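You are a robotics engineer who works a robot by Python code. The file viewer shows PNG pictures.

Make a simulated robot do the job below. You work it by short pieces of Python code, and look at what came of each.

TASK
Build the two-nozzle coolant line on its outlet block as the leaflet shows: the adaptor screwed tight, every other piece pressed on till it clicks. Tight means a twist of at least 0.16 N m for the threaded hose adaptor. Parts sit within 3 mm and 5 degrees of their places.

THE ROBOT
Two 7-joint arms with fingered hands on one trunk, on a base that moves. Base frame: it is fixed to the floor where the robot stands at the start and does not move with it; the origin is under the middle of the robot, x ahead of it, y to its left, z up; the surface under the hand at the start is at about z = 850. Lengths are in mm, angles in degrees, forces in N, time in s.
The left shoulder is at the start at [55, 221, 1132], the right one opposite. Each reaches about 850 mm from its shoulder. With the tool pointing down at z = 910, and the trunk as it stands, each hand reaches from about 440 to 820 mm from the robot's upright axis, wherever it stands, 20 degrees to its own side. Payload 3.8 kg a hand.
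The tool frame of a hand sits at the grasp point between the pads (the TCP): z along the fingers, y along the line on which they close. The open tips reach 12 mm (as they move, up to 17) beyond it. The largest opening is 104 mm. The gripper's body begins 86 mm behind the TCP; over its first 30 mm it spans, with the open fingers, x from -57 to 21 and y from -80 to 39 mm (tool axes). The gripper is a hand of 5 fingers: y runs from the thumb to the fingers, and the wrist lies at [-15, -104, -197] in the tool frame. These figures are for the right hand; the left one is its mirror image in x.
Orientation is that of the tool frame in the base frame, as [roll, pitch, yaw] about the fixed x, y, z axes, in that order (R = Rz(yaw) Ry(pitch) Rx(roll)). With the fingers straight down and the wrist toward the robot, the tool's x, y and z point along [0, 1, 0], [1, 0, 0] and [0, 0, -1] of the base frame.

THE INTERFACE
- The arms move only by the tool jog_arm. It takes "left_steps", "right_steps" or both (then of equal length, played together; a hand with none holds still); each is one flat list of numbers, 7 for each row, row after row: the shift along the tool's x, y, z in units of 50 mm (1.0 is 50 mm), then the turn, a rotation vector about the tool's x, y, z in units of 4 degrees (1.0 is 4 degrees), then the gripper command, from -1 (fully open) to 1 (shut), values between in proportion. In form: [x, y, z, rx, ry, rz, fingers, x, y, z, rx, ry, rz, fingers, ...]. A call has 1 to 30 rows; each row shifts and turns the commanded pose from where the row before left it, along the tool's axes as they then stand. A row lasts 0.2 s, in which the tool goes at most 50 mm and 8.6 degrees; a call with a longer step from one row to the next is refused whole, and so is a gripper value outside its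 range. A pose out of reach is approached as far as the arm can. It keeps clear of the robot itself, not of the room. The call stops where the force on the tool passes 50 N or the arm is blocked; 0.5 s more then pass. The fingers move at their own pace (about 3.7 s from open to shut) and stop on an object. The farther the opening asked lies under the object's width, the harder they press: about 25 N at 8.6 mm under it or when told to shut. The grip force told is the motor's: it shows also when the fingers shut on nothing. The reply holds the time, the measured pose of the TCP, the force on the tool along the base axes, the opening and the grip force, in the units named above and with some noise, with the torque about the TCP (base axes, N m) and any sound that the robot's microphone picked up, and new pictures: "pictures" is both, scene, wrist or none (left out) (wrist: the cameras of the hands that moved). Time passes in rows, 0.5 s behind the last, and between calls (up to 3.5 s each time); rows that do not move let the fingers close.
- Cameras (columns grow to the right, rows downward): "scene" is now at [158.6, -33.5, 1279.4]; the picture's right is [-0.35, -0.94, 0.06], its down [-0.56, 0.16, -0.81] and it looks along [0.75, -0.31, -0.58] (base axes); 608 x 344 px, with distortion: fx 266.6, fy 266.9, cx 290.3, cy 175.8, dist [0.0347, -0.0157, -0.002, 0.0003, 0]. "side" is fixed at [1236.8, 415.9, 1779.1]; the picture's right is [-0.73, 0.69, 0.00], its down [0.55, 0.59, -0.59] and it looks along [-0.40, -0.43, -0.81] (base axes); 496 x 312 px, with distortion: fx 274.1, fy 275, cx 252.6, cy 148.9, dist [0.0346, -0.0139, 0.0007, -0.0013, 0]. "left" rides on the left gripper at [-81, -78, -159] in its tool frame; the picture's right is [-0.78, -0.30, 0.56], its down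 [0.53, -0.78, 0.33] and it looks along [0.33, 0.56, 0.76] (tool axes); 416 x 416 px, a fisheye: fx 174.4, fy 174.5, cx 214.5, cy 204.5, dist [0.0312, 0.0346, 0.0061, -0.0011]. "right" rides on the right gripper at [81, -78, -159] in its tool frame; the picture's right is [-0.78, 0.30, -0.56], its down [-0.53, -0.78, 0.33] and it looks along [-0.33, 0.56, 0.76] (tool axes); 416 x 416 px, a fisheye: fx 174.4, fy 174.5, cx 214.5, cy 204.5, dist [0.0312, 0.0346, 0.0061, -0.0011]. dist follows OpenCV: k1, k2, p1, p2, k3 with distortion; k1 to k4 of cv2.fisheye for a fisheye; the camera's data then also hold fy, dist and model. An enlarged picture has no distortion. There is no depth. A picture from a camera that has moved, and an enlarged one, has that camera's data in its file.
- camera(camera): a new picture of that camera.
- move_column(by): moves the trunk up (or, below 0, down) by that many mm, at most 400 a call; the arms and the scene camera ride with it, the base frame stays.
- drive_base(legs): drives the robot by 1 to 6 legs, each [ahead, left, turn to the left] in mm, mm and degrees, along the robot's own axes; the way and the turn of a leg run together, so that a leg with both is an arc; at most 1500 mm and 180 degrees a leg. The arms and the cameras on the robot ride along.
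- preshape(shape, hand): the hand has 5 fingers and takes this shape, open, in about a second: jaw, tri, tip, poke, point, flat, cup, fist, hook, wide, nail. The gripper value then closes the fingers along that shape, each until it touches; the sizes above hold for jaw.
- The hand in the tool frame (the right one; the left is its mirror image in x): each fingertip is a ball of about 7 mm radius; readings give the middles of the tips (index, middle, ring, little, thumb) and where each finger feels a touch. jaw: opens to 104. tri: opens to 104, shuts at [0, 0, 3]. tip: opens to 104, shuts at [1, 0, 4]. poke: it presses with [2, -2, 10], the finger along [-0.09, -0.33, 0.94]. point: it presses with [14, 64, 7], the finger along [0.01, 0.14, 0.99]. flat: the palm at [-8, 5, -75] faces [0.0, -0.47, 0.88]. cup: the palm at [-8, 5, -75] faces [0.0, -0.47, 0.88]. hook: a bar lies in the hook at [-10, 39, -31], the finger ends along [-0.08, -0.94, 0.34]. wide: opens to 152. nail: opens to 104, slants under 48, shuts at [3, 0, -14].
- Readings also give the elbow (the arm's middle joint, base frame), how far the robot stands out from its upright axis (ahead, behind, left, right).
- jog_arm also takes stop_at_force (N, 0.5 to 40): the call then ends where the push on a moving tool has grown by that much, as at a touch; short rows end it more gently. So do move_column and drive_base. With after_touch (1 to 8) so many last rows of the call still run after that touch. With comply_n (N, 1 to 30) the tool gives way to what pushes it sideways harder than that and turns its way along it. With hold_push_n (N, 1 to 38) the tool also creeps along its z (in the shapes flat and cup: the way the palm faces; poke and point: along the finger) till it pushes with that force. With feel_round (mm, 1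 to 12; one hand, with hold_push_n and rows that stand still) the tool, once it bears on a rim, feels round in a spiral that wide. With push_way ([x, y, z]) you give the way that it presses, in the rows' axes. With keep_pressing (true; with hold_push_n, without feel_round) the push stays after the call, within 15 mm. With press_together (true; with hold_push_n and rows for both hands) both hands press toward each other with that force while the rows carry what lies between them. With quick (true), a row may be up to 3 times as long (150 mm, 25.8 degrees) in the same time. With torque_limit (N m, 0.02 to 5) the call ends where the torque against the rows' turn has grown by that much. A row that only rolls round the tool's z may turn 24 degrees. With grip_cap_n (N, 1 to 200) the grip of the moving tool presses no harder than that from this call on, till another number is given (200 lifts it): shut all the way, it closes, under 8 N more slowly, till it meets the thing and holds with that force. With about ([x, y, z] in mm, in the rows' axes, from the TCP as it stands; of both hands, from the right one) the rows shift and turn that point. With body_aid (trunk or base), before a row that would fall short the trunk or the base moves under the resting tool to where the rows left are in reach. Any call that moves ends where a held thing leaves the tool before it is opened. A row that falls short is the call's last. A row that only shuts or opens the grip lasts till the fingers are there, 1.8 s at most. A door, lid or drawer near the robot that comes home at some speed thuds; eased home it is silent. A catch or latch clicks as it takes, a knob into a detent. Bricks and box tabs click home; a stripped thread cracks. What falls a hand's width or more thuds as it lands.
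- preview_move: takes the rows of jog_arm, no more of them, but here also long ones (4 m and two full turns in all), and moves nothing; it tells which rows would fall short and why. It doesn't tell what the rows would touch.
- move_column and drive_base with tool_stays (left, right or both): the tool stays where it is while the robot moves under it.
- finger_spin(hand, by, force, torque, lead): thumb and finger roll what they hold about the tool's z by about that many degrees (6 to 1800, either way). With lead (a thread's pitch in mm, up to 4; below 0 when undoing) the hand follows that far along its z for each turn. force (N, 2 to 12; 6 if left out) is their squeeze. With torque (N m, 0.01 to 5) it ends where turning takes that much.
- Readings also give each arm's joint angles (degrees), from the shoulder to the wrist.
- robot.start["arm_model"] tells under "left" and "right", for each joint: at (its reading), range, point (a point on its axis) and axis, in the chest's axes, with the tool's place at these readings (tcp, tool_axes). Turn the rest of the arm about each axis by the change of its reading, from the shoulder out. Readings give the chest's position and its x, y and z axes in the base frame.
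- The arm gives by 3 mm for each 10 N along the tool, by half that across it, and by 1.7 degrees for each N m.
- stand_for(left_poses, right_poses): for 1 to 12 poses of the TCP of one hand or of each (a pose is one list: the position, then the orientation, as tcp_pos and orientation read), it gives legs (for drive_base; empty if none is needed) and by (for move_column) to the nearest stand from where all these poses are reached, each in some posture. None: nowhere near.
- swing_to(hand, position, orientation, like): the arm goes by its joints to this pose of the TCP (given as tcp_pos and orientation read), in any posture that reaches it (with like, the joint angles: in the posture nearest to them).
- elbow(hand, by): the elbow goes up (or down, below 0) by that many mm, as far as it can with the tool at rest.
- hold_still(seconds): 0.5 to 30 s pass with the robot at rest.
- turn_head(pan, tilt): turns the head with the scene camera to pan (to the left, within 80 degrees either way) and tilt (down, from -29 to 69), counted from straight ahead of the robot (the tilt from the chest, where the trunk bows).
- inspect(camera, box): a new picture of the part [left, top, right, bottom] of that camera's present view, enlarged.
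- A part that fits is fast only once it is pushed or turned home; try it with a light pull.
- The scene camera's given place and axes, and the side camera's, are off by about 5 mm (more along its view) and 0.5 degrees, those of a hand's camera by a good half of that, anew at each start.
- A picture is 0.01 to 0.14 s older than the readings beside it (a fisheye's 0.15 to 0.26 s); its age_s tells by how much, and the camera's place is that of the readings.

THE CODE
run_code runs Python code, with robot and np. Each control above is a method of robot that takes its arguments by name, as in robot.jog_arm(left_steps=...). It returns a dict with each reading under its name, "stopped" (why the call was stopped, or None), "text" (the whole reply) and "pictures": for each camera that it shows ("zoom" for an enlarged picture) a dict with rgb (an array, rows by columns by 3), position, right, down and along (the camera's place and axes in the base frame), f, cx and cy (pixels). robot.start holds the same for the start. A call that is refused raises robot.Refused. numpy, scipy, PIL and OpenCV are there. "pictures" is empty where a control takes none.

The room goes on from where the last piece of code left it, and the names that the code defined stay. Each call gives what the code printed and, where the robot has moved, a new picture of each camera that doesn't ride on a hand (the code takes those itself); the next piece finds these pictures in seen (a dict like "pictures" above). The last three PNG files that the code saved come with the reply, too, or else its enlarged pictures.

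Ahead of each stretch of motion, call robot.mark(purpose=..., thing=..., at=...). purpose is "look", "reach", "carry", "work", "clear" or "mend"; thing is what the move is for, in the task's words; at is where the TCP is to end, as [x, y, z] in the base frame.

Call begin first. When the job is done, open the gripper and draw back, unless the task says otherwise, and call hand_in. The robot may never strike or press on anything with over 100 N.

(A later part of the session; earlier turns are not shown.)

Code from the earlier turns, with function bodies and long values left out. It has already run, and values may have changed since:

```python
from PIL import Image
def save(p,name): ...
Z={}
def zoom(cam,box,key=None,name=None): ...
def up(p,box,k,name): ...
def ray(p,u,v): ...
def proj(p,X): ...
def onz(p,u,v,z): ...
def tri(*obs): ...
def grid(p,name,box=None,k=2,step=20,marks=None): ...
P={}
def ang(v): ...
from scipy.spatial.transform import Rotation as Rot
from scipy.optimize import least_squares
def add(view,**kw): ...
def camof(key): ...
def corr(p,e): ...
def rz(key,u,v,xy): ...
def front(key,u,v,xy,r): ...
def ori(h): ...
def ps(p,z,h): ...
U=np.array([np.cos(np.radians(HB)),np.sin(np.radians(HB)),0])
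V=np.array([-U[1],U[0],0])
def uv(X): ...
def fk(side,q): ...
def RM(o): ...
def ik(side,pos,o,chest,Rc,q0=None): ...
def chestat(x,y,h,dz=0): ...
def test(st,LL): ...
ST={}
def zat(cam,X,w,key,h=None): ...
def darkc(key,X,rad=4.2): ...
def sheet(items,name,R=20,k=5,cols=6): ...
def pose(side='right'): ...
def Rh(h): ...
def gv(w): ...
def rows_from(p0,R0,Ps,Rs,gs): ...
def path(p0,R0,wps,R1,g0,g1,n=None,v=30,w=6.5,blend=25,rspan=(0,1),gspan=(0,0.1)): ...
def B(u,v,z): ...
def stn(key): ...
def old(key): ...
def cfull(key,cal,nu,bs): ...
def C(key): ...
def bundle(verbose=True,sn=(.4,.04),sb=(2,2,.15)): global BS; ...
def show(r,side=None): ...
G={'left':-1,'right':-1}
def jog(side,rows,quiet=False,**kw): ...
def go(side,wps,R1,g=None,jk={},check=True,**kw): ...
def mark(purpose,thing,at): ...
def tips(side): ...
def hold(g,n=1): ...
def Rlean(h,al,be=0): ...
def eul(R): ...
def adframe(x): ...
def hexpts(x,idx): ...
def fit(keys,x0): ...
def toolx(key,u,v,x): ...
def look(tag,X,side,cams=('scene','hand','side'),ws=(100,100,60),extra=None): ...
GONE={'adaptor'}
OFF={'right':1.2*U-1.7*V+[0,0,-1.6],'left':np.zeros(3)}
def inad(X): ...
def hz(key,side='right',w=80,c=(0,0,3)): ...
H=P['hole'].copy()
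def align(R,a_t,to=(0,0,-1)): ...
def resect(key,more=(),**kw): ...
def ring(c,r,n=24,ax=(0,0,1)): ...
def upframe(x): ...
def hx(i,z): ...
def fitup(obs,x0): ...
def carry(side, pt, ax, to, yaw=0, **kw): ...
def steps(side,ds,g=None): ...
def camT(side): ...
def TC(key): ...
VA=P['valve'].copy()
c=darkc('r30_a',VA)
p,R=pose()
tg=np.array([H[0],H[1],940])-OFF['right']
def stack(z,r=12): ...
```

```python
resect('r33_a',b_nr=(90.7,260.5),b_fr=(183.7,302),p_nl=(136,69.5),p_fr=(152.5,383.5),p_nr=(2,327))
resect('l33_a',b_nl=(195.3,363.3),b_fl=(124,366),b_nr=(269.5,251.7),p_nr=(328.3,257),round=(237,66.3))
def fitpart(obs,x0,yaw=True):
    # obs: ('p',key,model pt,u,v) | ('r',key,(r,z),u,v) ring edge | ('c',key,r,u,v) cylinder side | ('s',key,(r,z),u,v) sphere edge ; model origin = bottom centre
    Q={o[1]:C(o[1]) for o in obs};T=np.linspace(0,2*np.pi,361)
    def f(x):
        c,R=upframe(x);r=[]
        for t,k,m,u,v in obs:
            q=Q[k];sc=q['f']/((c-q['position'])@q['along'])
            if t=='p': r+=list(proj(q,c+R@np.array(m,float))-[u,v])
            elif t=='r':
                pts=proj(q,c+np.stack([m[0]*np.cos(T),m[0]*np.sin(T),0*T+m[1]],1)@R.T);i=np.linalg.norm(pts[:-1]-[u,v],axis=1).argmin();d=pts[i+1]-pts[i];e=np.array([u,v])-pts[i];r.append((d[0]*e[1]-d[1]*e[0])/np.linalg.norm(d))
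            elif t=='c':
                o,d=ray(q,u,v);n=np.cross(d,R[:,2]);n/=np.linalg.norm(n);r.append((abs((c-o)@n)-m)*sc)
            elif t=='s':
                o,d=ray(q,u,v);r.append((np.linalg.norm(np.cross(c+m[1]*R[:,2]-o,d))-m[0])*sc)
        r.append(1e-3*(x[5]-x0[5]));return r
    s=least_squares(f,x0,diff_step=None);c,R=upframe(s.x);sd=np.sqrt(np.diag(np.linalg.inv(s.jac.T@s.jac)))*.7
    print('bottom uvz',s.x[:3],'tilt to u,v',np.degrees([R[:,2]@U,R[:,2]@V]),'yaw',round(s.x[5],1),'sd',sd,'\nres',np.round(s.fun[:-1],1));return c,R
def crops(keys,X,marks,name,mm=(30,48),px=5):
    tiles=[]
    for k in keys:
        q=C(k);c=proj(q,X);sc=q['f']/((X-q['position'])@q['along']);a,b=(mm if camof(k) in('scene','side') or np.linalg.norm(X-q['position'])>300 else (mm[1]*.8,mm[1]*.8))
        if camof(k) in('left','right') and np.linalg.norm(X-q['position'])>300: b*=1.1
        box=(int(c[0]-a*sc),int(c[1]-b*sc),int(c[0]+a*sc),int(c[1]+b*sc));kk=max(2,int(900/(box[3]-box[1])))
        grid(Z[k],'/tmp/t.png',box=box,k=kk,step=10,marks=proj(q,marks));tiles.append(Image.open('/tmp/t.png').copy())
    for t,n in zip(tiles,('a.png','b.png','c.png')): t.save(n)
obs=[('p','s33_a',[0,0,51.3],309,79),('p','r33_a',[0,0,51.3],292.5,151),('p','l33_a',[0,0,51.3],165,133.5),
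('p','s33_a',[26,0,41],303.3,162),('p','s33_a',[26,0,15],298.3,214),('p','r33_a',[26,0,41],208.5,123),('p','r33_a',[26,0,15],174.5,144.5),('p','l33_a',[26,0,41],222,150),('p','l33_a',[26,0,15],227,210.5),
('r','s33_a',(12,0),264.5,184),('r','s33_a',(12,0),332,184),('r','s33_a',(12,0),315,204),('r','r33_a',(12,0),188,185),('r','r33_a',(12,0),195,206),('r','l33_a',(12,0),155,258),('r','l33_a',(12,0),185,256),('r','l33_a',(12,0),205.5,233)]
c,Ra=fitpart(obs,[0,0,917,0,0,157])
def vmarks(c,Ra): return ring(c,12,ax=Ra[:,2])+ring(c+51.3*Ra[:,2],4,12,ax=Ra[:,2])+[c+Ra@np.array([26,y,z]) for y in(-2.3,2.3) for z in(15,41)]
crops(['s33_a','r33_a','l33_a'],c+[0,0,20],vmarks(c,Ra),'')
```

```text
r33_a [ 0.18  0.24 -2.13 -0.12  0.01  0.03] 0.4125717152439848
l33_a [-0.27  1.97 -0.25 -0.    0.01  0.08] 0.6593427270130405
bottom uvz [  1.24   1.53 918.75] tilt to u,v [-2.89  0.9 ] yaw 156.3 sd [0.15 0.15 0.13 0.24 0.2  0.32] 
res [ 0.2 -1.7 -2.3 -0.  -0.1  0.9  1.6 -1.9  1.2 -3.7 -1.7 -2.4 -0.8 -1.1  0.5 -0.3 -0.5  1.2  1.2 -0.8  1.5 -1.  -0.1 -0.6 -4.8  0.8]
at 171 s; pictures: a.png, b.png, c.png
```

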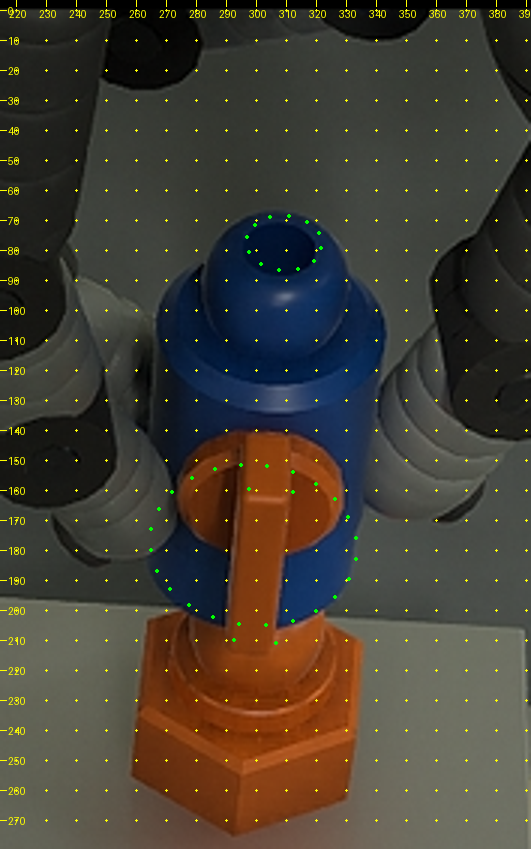

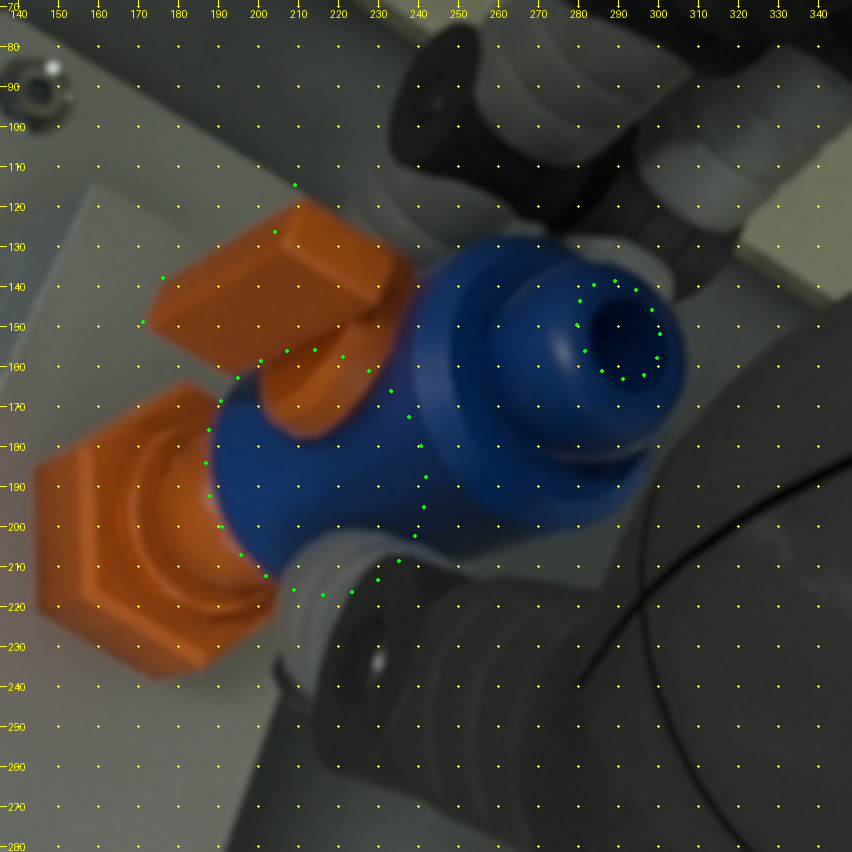

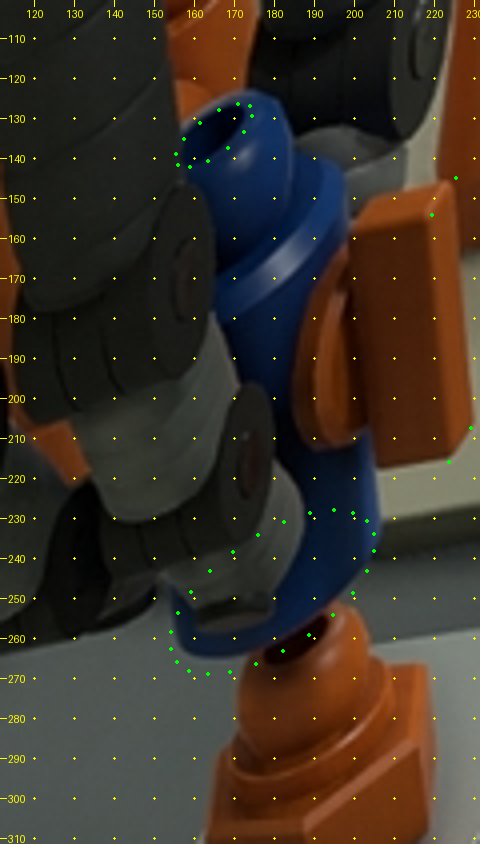

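```python
def seat_rows(side,pt,ax,to,yaw=0,n=3,down=10,step=1.5):
    p,R=pose(side);ax=np.array(ax,float);ax/=np.linalg.norm(ax);w=np.cross(ax,[0,0,1.])
    dR=Rot.from_euler('z',yaw,degrees=True).as_matrix()@Rot.from_rotvec(w).as_matrix()
    rows=path(p,R,[np.array(to)+dR@(p-pt)],dR@R,G[side],G[side],n=n)
    k=int(round(down/step))
    return rows+(list((dR@R).T@np.array([0,0,-step])/50)+[0,0,0,G[side]])*k
jog('right',seat_rows('right',c,Ra[:,2],B(0,0,913),yaw=0.9,down=13.5),stop_at_force=4)
look(34,H+[0,0,40],'right',cams=('scene','hand','left'),ws=(110,120,55),extra=stack(900.5,11.5)+[H+[0,0,951.4-883]])
```

```text
t: 173.7
right_tcp_pos: [602.2, -166.4, 925.9]
right_orientation: [179.1, -2.8, 157.0]
right_ft_force: [0.0, -1.2, 1.1]
right_wrist_torque: [-0.04, 0.0, 0.03]
right_finger_gap: 16.4
right_gripper_force: 10.2
right_fingertips: [[9.1, 15.5, 4.3], [-9.7, 15.0, 2.6], [-24.8, -3.8, -65.3], [-37.0, -5.7, -70.1], [0.0, -17.2, 2.7]]
right_touch: [[6.8, 11.6, 4.6], [-5.5, 10.0, 3.6], -, -, [0.8, -12.1, 2.8]]
right_joint angles: [76.0, 56.3, -74.7, 104.9, 101.9, -60.1, -35.2]
right_elbow: [301.5, -447.7, 1118.7]
right joints allow a turn about the tool's z of: [180.0, -150.0]
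chest position: [168.3, 30.1, 1181.0]
heard: snap
stopped in row 12 (right hand): the force on the tool changed by as much as was asked; the commanded pose now lies on the row's line, as far along as the tool got
STOPPED stopped in row 12 (right hand): the force on the tool changed by as much as was asked; the commanded pose now lies on the row's line, as far along as the tool got
at 174 s; pictures: scene, side, a.png, b.png, c.png
```

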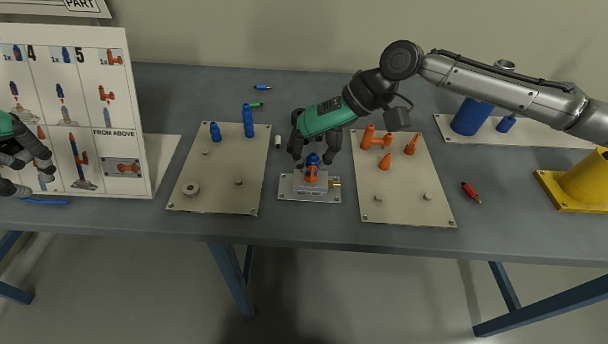

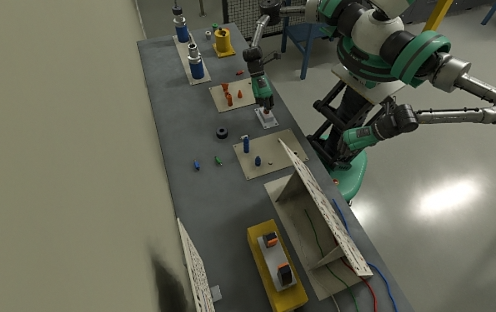

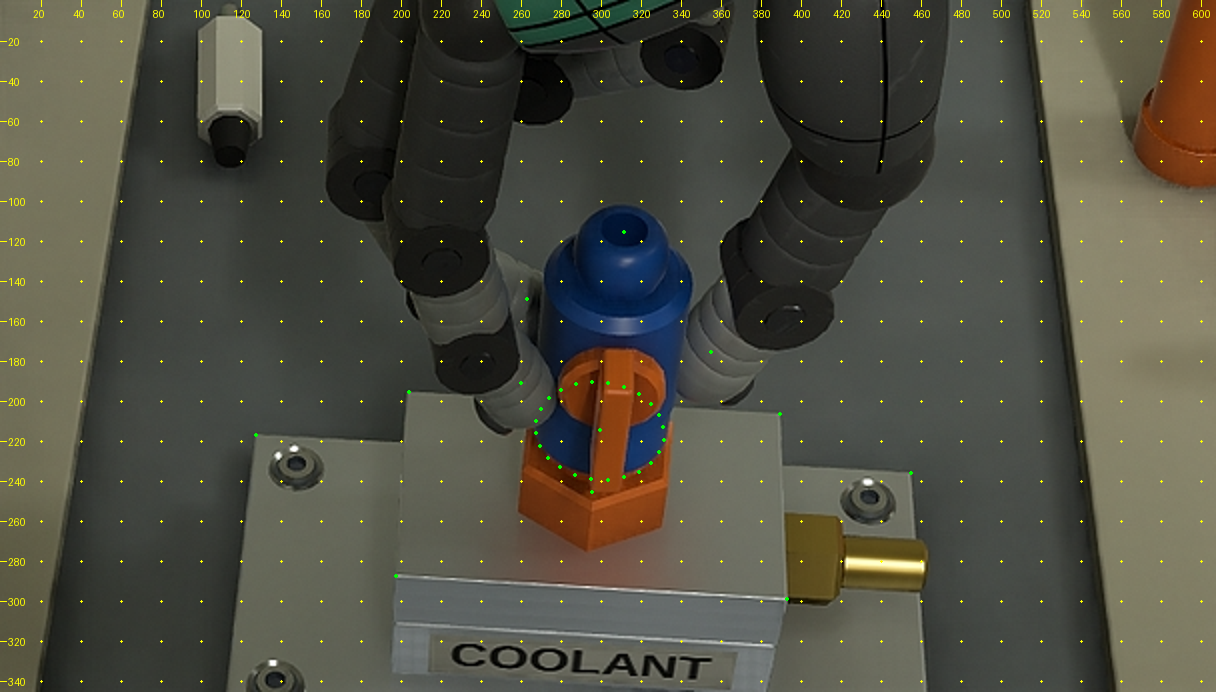

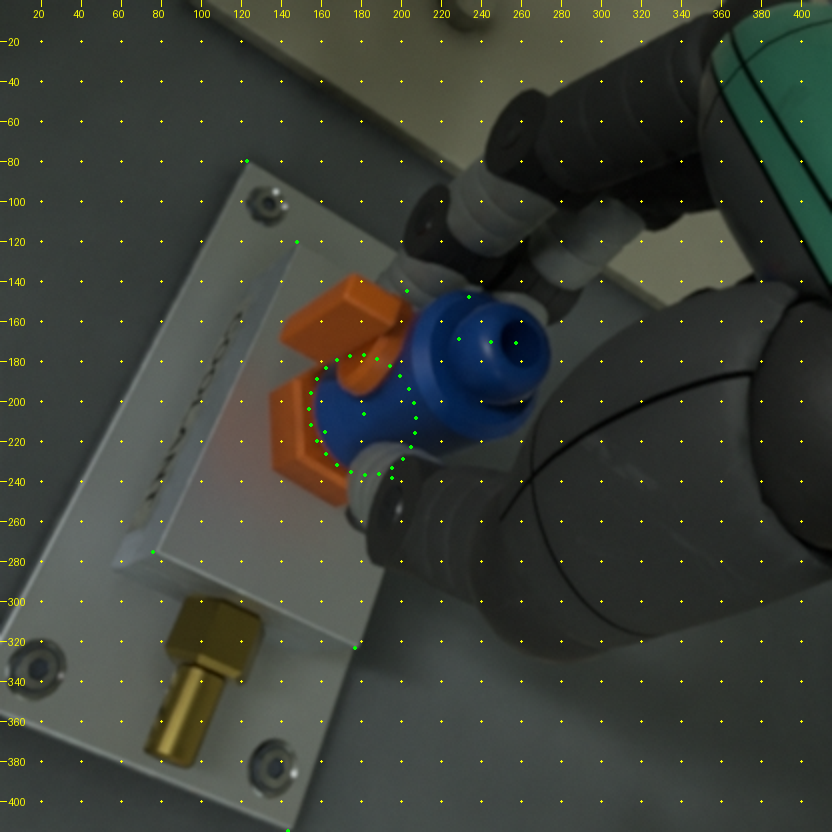

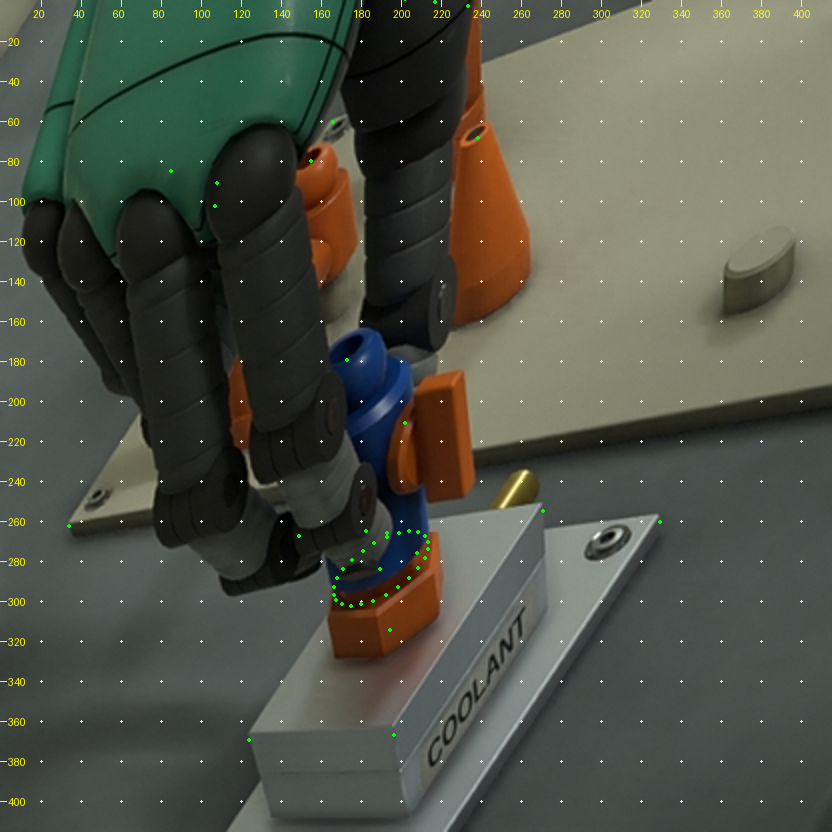

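```python
mark('work','valve',[H[0],H[1],925])
def brief(r,side): print({k.replace(side+'_',''):r.get(k) for k in (side+'_tcp_pos',side+'_ft_force',side+'_mean force',side+'_gripper_force','heard','stopped') if r.get(k) is not None})
def topz(tag,z,xy=None,cams=('scene',),rad=4.2):
    xy=H if xy is None else xy;X=np.array([xy[0],xy[1],z]);zat('scene',X,100,'s%s_t'%tag);c=darkc('s%s_t'%tag,X,rad)
    if c is None: print('no top');return
    o,d=ray(C('s%s_t'%tag),*c);t=((X[:2]-o[:2])@d[:2])/(d[:2]@d[:2]);print('top (scene only)',uv(o+t*d))
topz(34,952)
brief(jog('right',steps('right',[[0,0,-0.8]]*7),stop_at_force=7,grip_cap_n=14,quiet=True),'right');topz(35,952)
f=ST['right_ft_force'][2]
brief(jog('right',steps('right',[[0,0,0.7]]*9),stop_at_force=max(f,0)+2.5,quiet=True),'right');topz(36,952)
look(36,H+[0,0,40],'right',cams=('scene','hand','left'),ws=(110,120,55),extra=stack(900.5,11.5)+[H+[0,0,951.4-883]])
```

```text
no top
{'tcp_pos': [602.1, -166.5, 925.6], 'ft_force': [-1.6, -0.6, 2.2], 'gripper_force': 14.3, 'stopped': "stopped in row 7 (right hand): the force on the tool changed by as much as was asked; the commanded pose now lies on the row's line, as far along as the tool got"}
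no top
{'tcp_pos': [601.9, -166.5, 926.1], 'ft_force': [-1.6, 0.3, -1.7], 'gripper_force': 14.3, 'stopped': "stopped in row 7 (right hand): the force on the tool changed by as much as was asked; the commanded pose now lies on the row's line, as far along as the tool got"}
no top
at 178 s; pictures: scene, side, a.png, b.png, c.png
```

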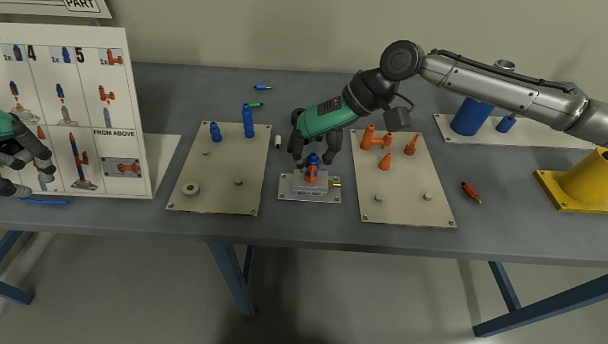

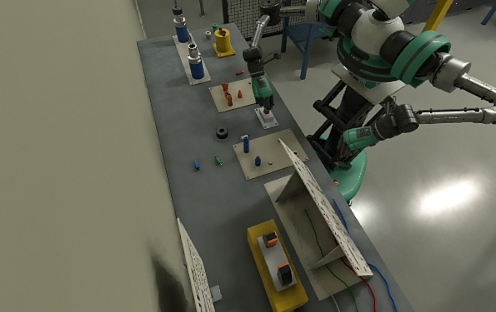

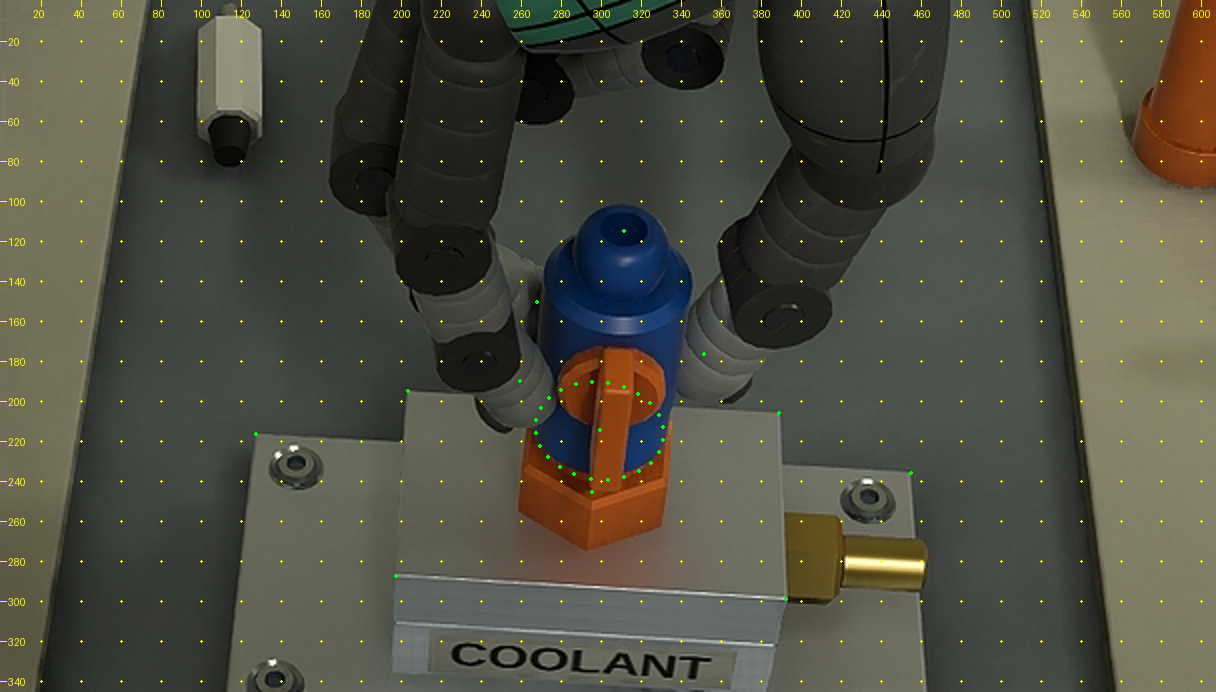

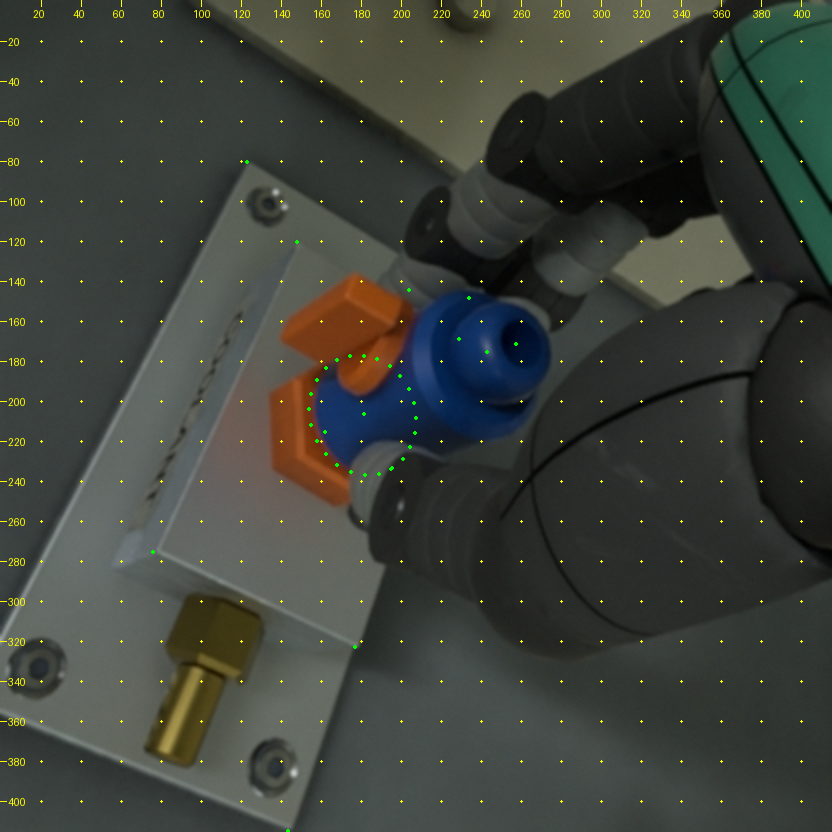

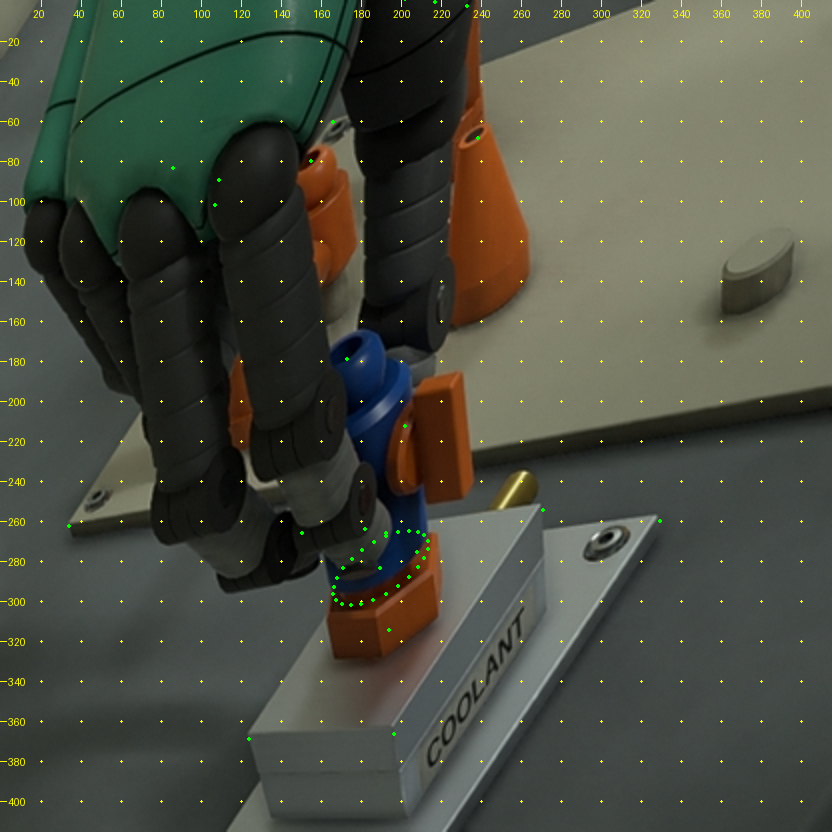

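```python
SH=P['short'].copy()
mark('reach','short hose',[SH[0],SH[1],878])
jog('right',hold(gv(42),2),quiet=True)
p,R=pose()
go('right',[[p[0],p[1],1000],[SH[0],SH[1],1000],np.array([SH[0],SH[1],912])-OFF['right']],Rh(38),blend=35,rspan=(.12,.85))
look(37,SH+[0,0,-5],'right',cams=('scene','hand','left'),ws=(100,110,70))
p,R=pose();zt=(R.T@(SH-p-OFF['right']));print('by readings',zt)
c=darkc('r37_a',SH);print(c,onz(TC('r37_a'),*c,zt[2]) if c else None)
```

```text
t: 183.6
right_tcp_pos: [808.6, -6.3, 912.9]
right_orientation: [-179.8, 0.0, 127.9]
right_ft_force: [0.6, 0.9, -0.3]
right_wrist_torque: [-0.03, 0.01, 0.0]
right_finger_gap: 41.9
right_gripper_force: 0.1
right_fingertips: [[8.7, 27.9, 3.5], [-9.8, 28.2, 3.2], [-25.0, -7.0, -54.6], [-37.4, -7.4, -62.4], [0.1, -28.9, 2.4]]
right_joint angles: [85.1, 6.7, -81.5, 53.0, 78.5, -52.0, -2.8]
right_elbow: [452.6, -250.8, 1121.6]
right joints allow a turn about the tool's z of: [80.0, -30.0]
chest position: [168.6, 30.4, 1180.7]
by readings [0.17 0.42 7.19]
(np.float64(217.37570621468927), np.float64(189.8728813559322)) [-1.47 -0.96  7.19]
at 184 s; pictures: scene, side, a.png, b.png, c.png
```

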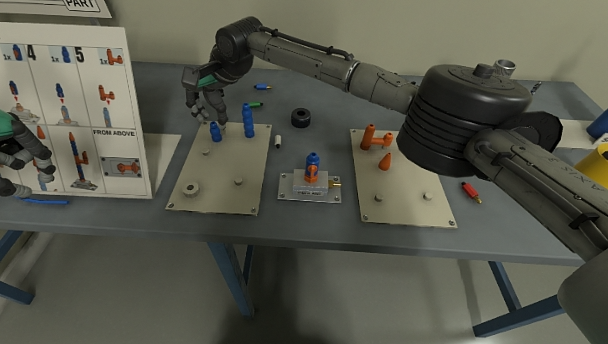

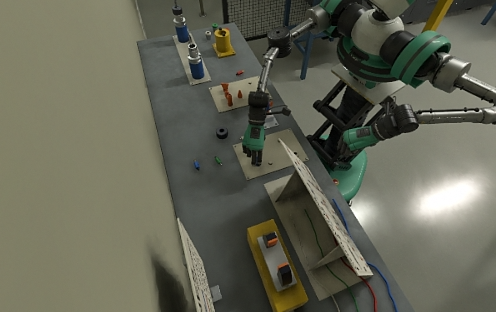

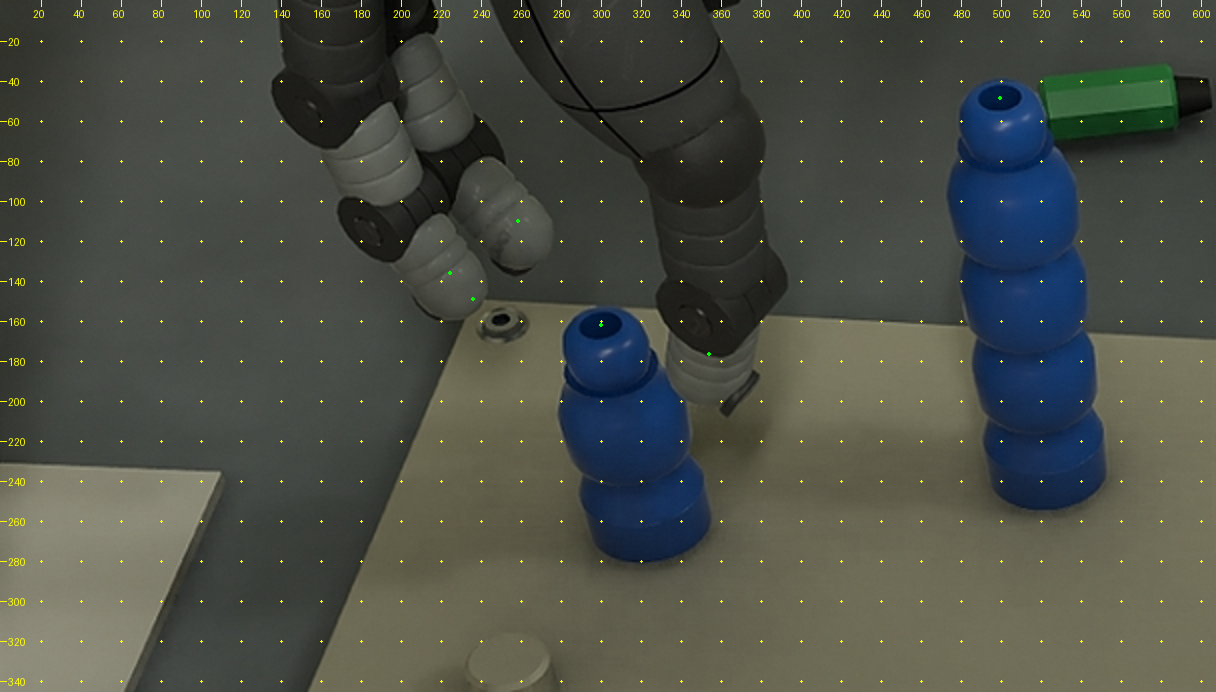

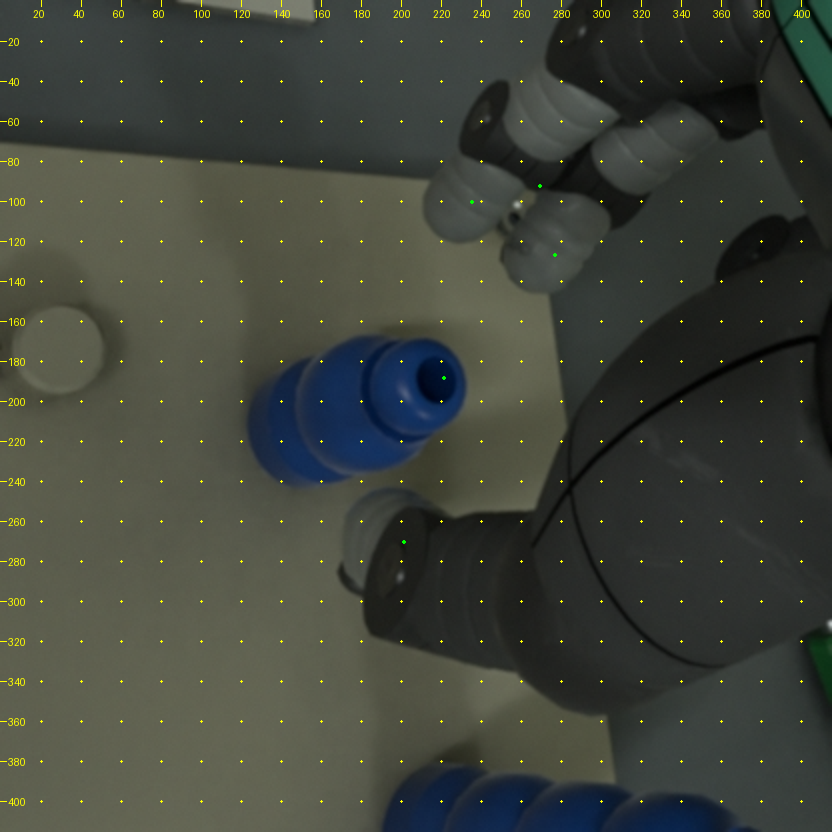

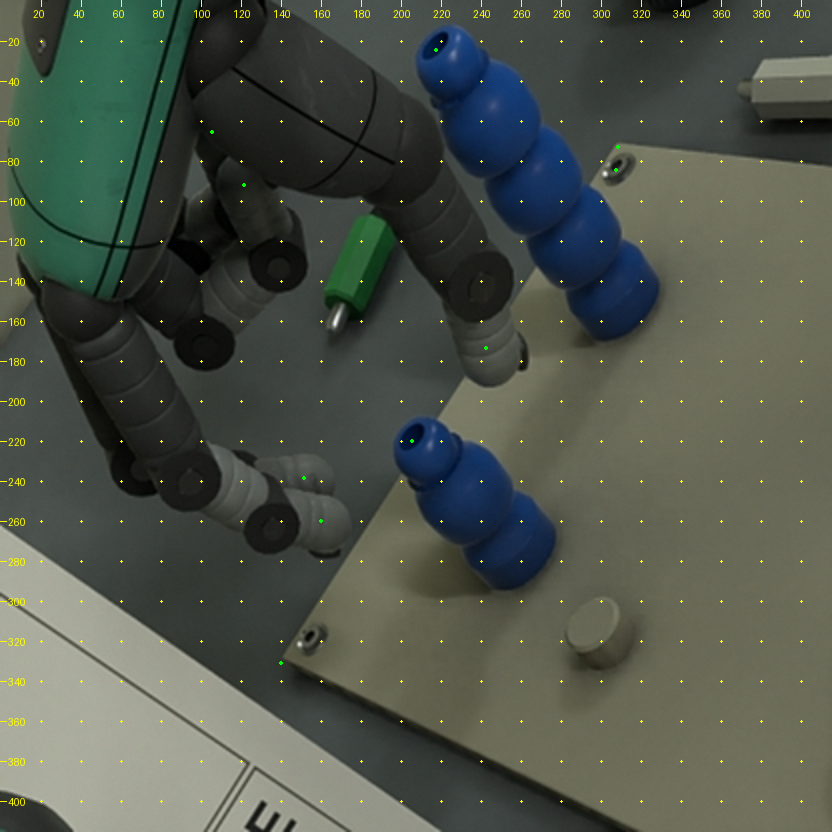

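```python
p,R=pose()
go('right',[p+R@np.array([-0.7,-0.9,34.5])],Rh(38),g=gv(36),n=5,jk=dict(quiet=True))
hz('r38_a',c=(0,0,-5),w=100);c=darkc('r38_a',SH);print('top in tool',onz(TC('r38_a'),*c,-27.5) if c else None,ST['right_tcp_pos'],ST['right_ft_force'])
r=jog('right',hold(gv(6),4),grip_cap_n=10)
ok=r['right_gripper_force']>6 and 8<r['right_finger_gap']<26
if ok:
    mark('carry','short hose',[H[0],H[1],966]);p,R=pose();GONE.add('short')
    go('right',[p+[0,0,16]],R,n=5)
look(39,SH+[0,0,-6],'right',cams=('scene','hand','left'),ws=(100,100,70),extra=[SH+[0,0,16]]+ring(SH+[0,0,16-51],12))
```

```text
top in tool [  0.04   0.72 -27.5 ] [808.3, -7.6, 878.0] [-1.1, -0.5, -0.7]
t: 186.5
right_tcp_pos: [808.3, -7.6, 878.2]
right_orientation: [-179.8, 0.0, 127.9]
right_ft_force: [-0.4, 1.3, -0.6]
right_mean force: [0.1, -0.21, -0.21]
right_wrist_torque: [-0.03, -0.01, -0.01]
right_finger_gap: 14.3
right_gripper_force: 6.9
right_fingertips: [[9.2, 14.5, 3.7], [-8.3, 14.3, 3.7], [-24.7, -6.8, -63.0], [-36.2, -7.2, -68.9], [-0.3, -17.5, 3.5]]
right_touch: [[7.2, 10.1, 4.6], [-5.3, 9.7, 4.1], -, -, [0.4, -11.8, 2.8]]
right_joint angles: [82.7, 5.7, -83.5, 50.4, 79.0, -48.4, -4.5]
right_elbow: [451.5, -243.0, 1109.1]
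right joints allow a turn about the tool's z of: [80.0, -20.0]
chest position: [168.6, 30.3, 1180.8]
t: 187.8
right_tcp_pos: [808.3, -6.8, 892.9]
right_orientation: [-179.8, 0.0, 127.9]
right_ft_force: [0.1, -0.5, -0.2]
right_wrist_torque: [-0.03, 0.01, -0.01]
right_finger_gap: 14.2
right_gripper_force: 7.5
right_fingertips: [[9.0, 14.7, 5.2], [-8.4, 14.0, 3.9], [-25.0, -4.0, -66.2], [-36.3, -5.4, -70.0], [-0.9, -16.2, 3.2]]
right_touch: [[8.5, 11.5, 4.8], [-5.4, 10.2, 3.4], -, -, [-0.4, -11.6, 3.1]]
right_joint angles: [83.9, 6.2, -82.8, 51.7, 79.0, -49.9, -3.7]
right_elbow: [449.8, -250.8, 1117.6]
right joints allow a turn about the tool's z of: [80.0, -20.0]
chest position: [168.6, 30.3, 1180.8]
at 188 s; pictures: scene, side, a.png, b.png, c.png
```

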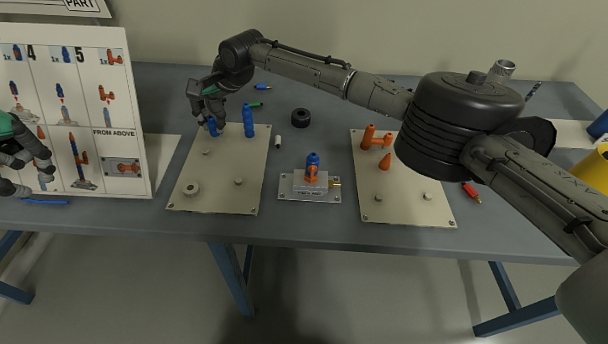

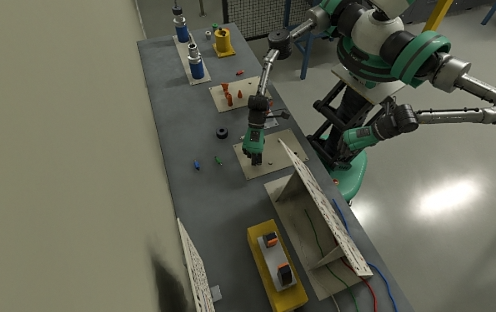

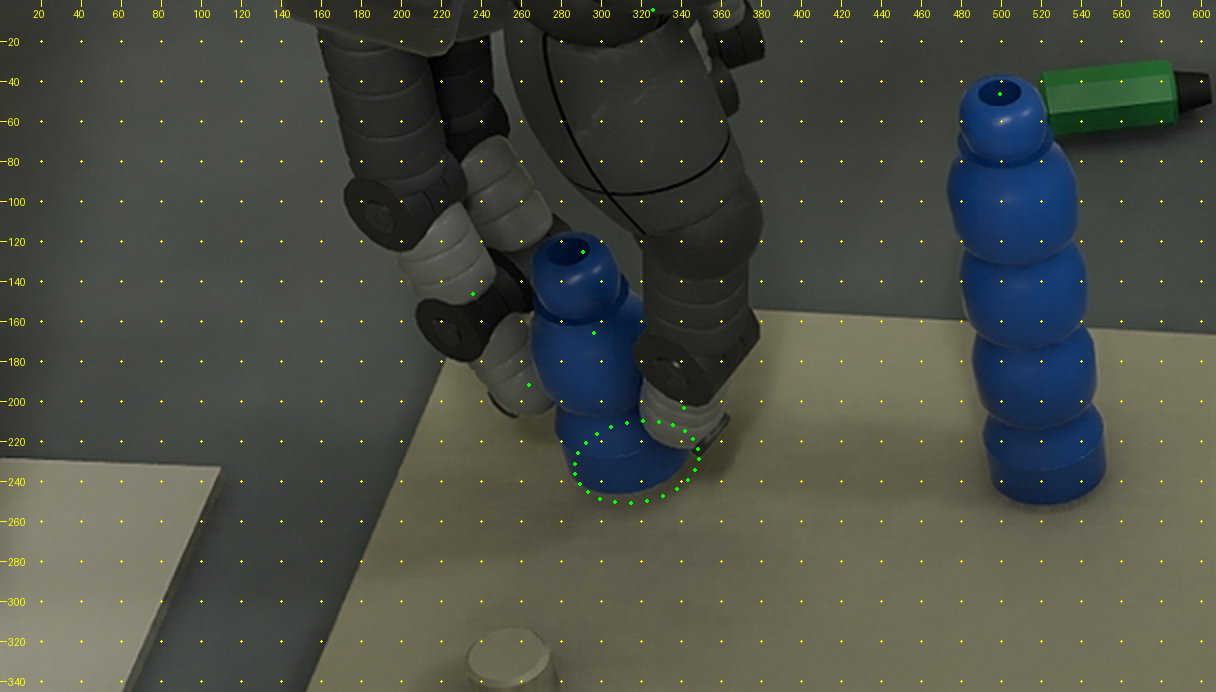

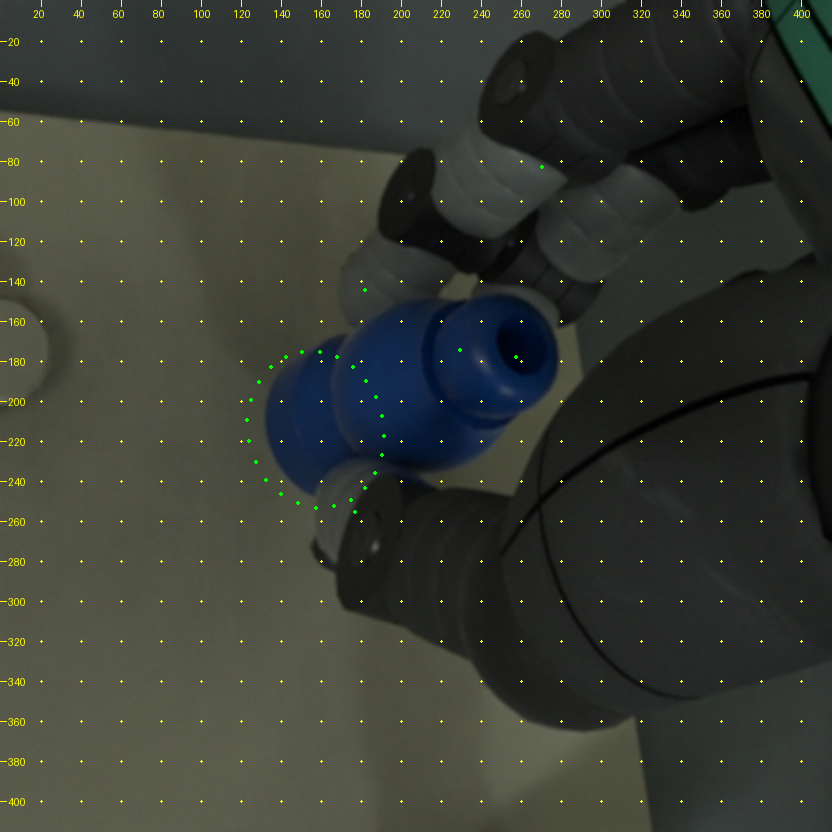

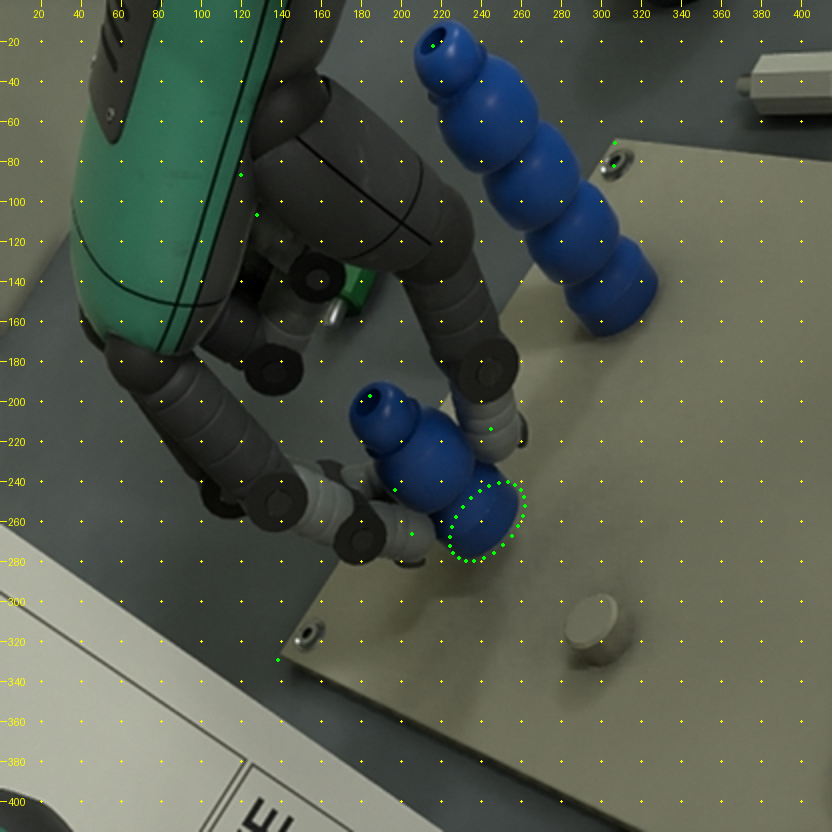

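```python
p,R=pose();OFF['right']=np.array([0,0,-1.0])
tg=np.array([H[0],H[1],981.5])-OFF['right']
go('right',[[p[0],p[1],1003],[tg[0],tg[1],1003],tg],Rh(55),v=24,blend=35,rspan=(.25,.9))
look(40,H+[0,0,75],'right',cams=('scene','hand','left'),ws=(130,130,65),extra=stack(958,11.5)+[H+[0,0,1009-883]])
```

```text
t: 192.5
right_tcp_pos: [602.8, -167.6, 982.2]
right_orientation: [179.5, -0.1, 144.9]
right_ft_force: [0.0, -1.0, -1.0]
right_wrist_torque: [0.0, -0.02, 0.0]
right_finger_gap: 14.3
right_gripper_force: 7.1
right_fingertips: [[8.5, 15.9, 4.9], [-7.8, 14.0, 4.3], [-25.0, -4.0, -66.2], [-36.3, -5.4, -70.0], [0.8, -16.0, 3.2]]
right_touch: [[7.9, 11.1, 4.3], [-4.2, 10.1, 4.3], -, -, [0.8, -11.6, 2.9]]
right_joint angles: [83.0, 60.2, -74.3, 113.5, 94.5, -60.0, -14.6]
right_elbow: [291.9, -460.2, 1145.4]
right joints allow a turn about the tool's z of: [170.0, -160.0]
chest position: [168.3, 30.2, 1181.0]
at 192 s; pictures: scene, side, a.png, b.png, c.png
```

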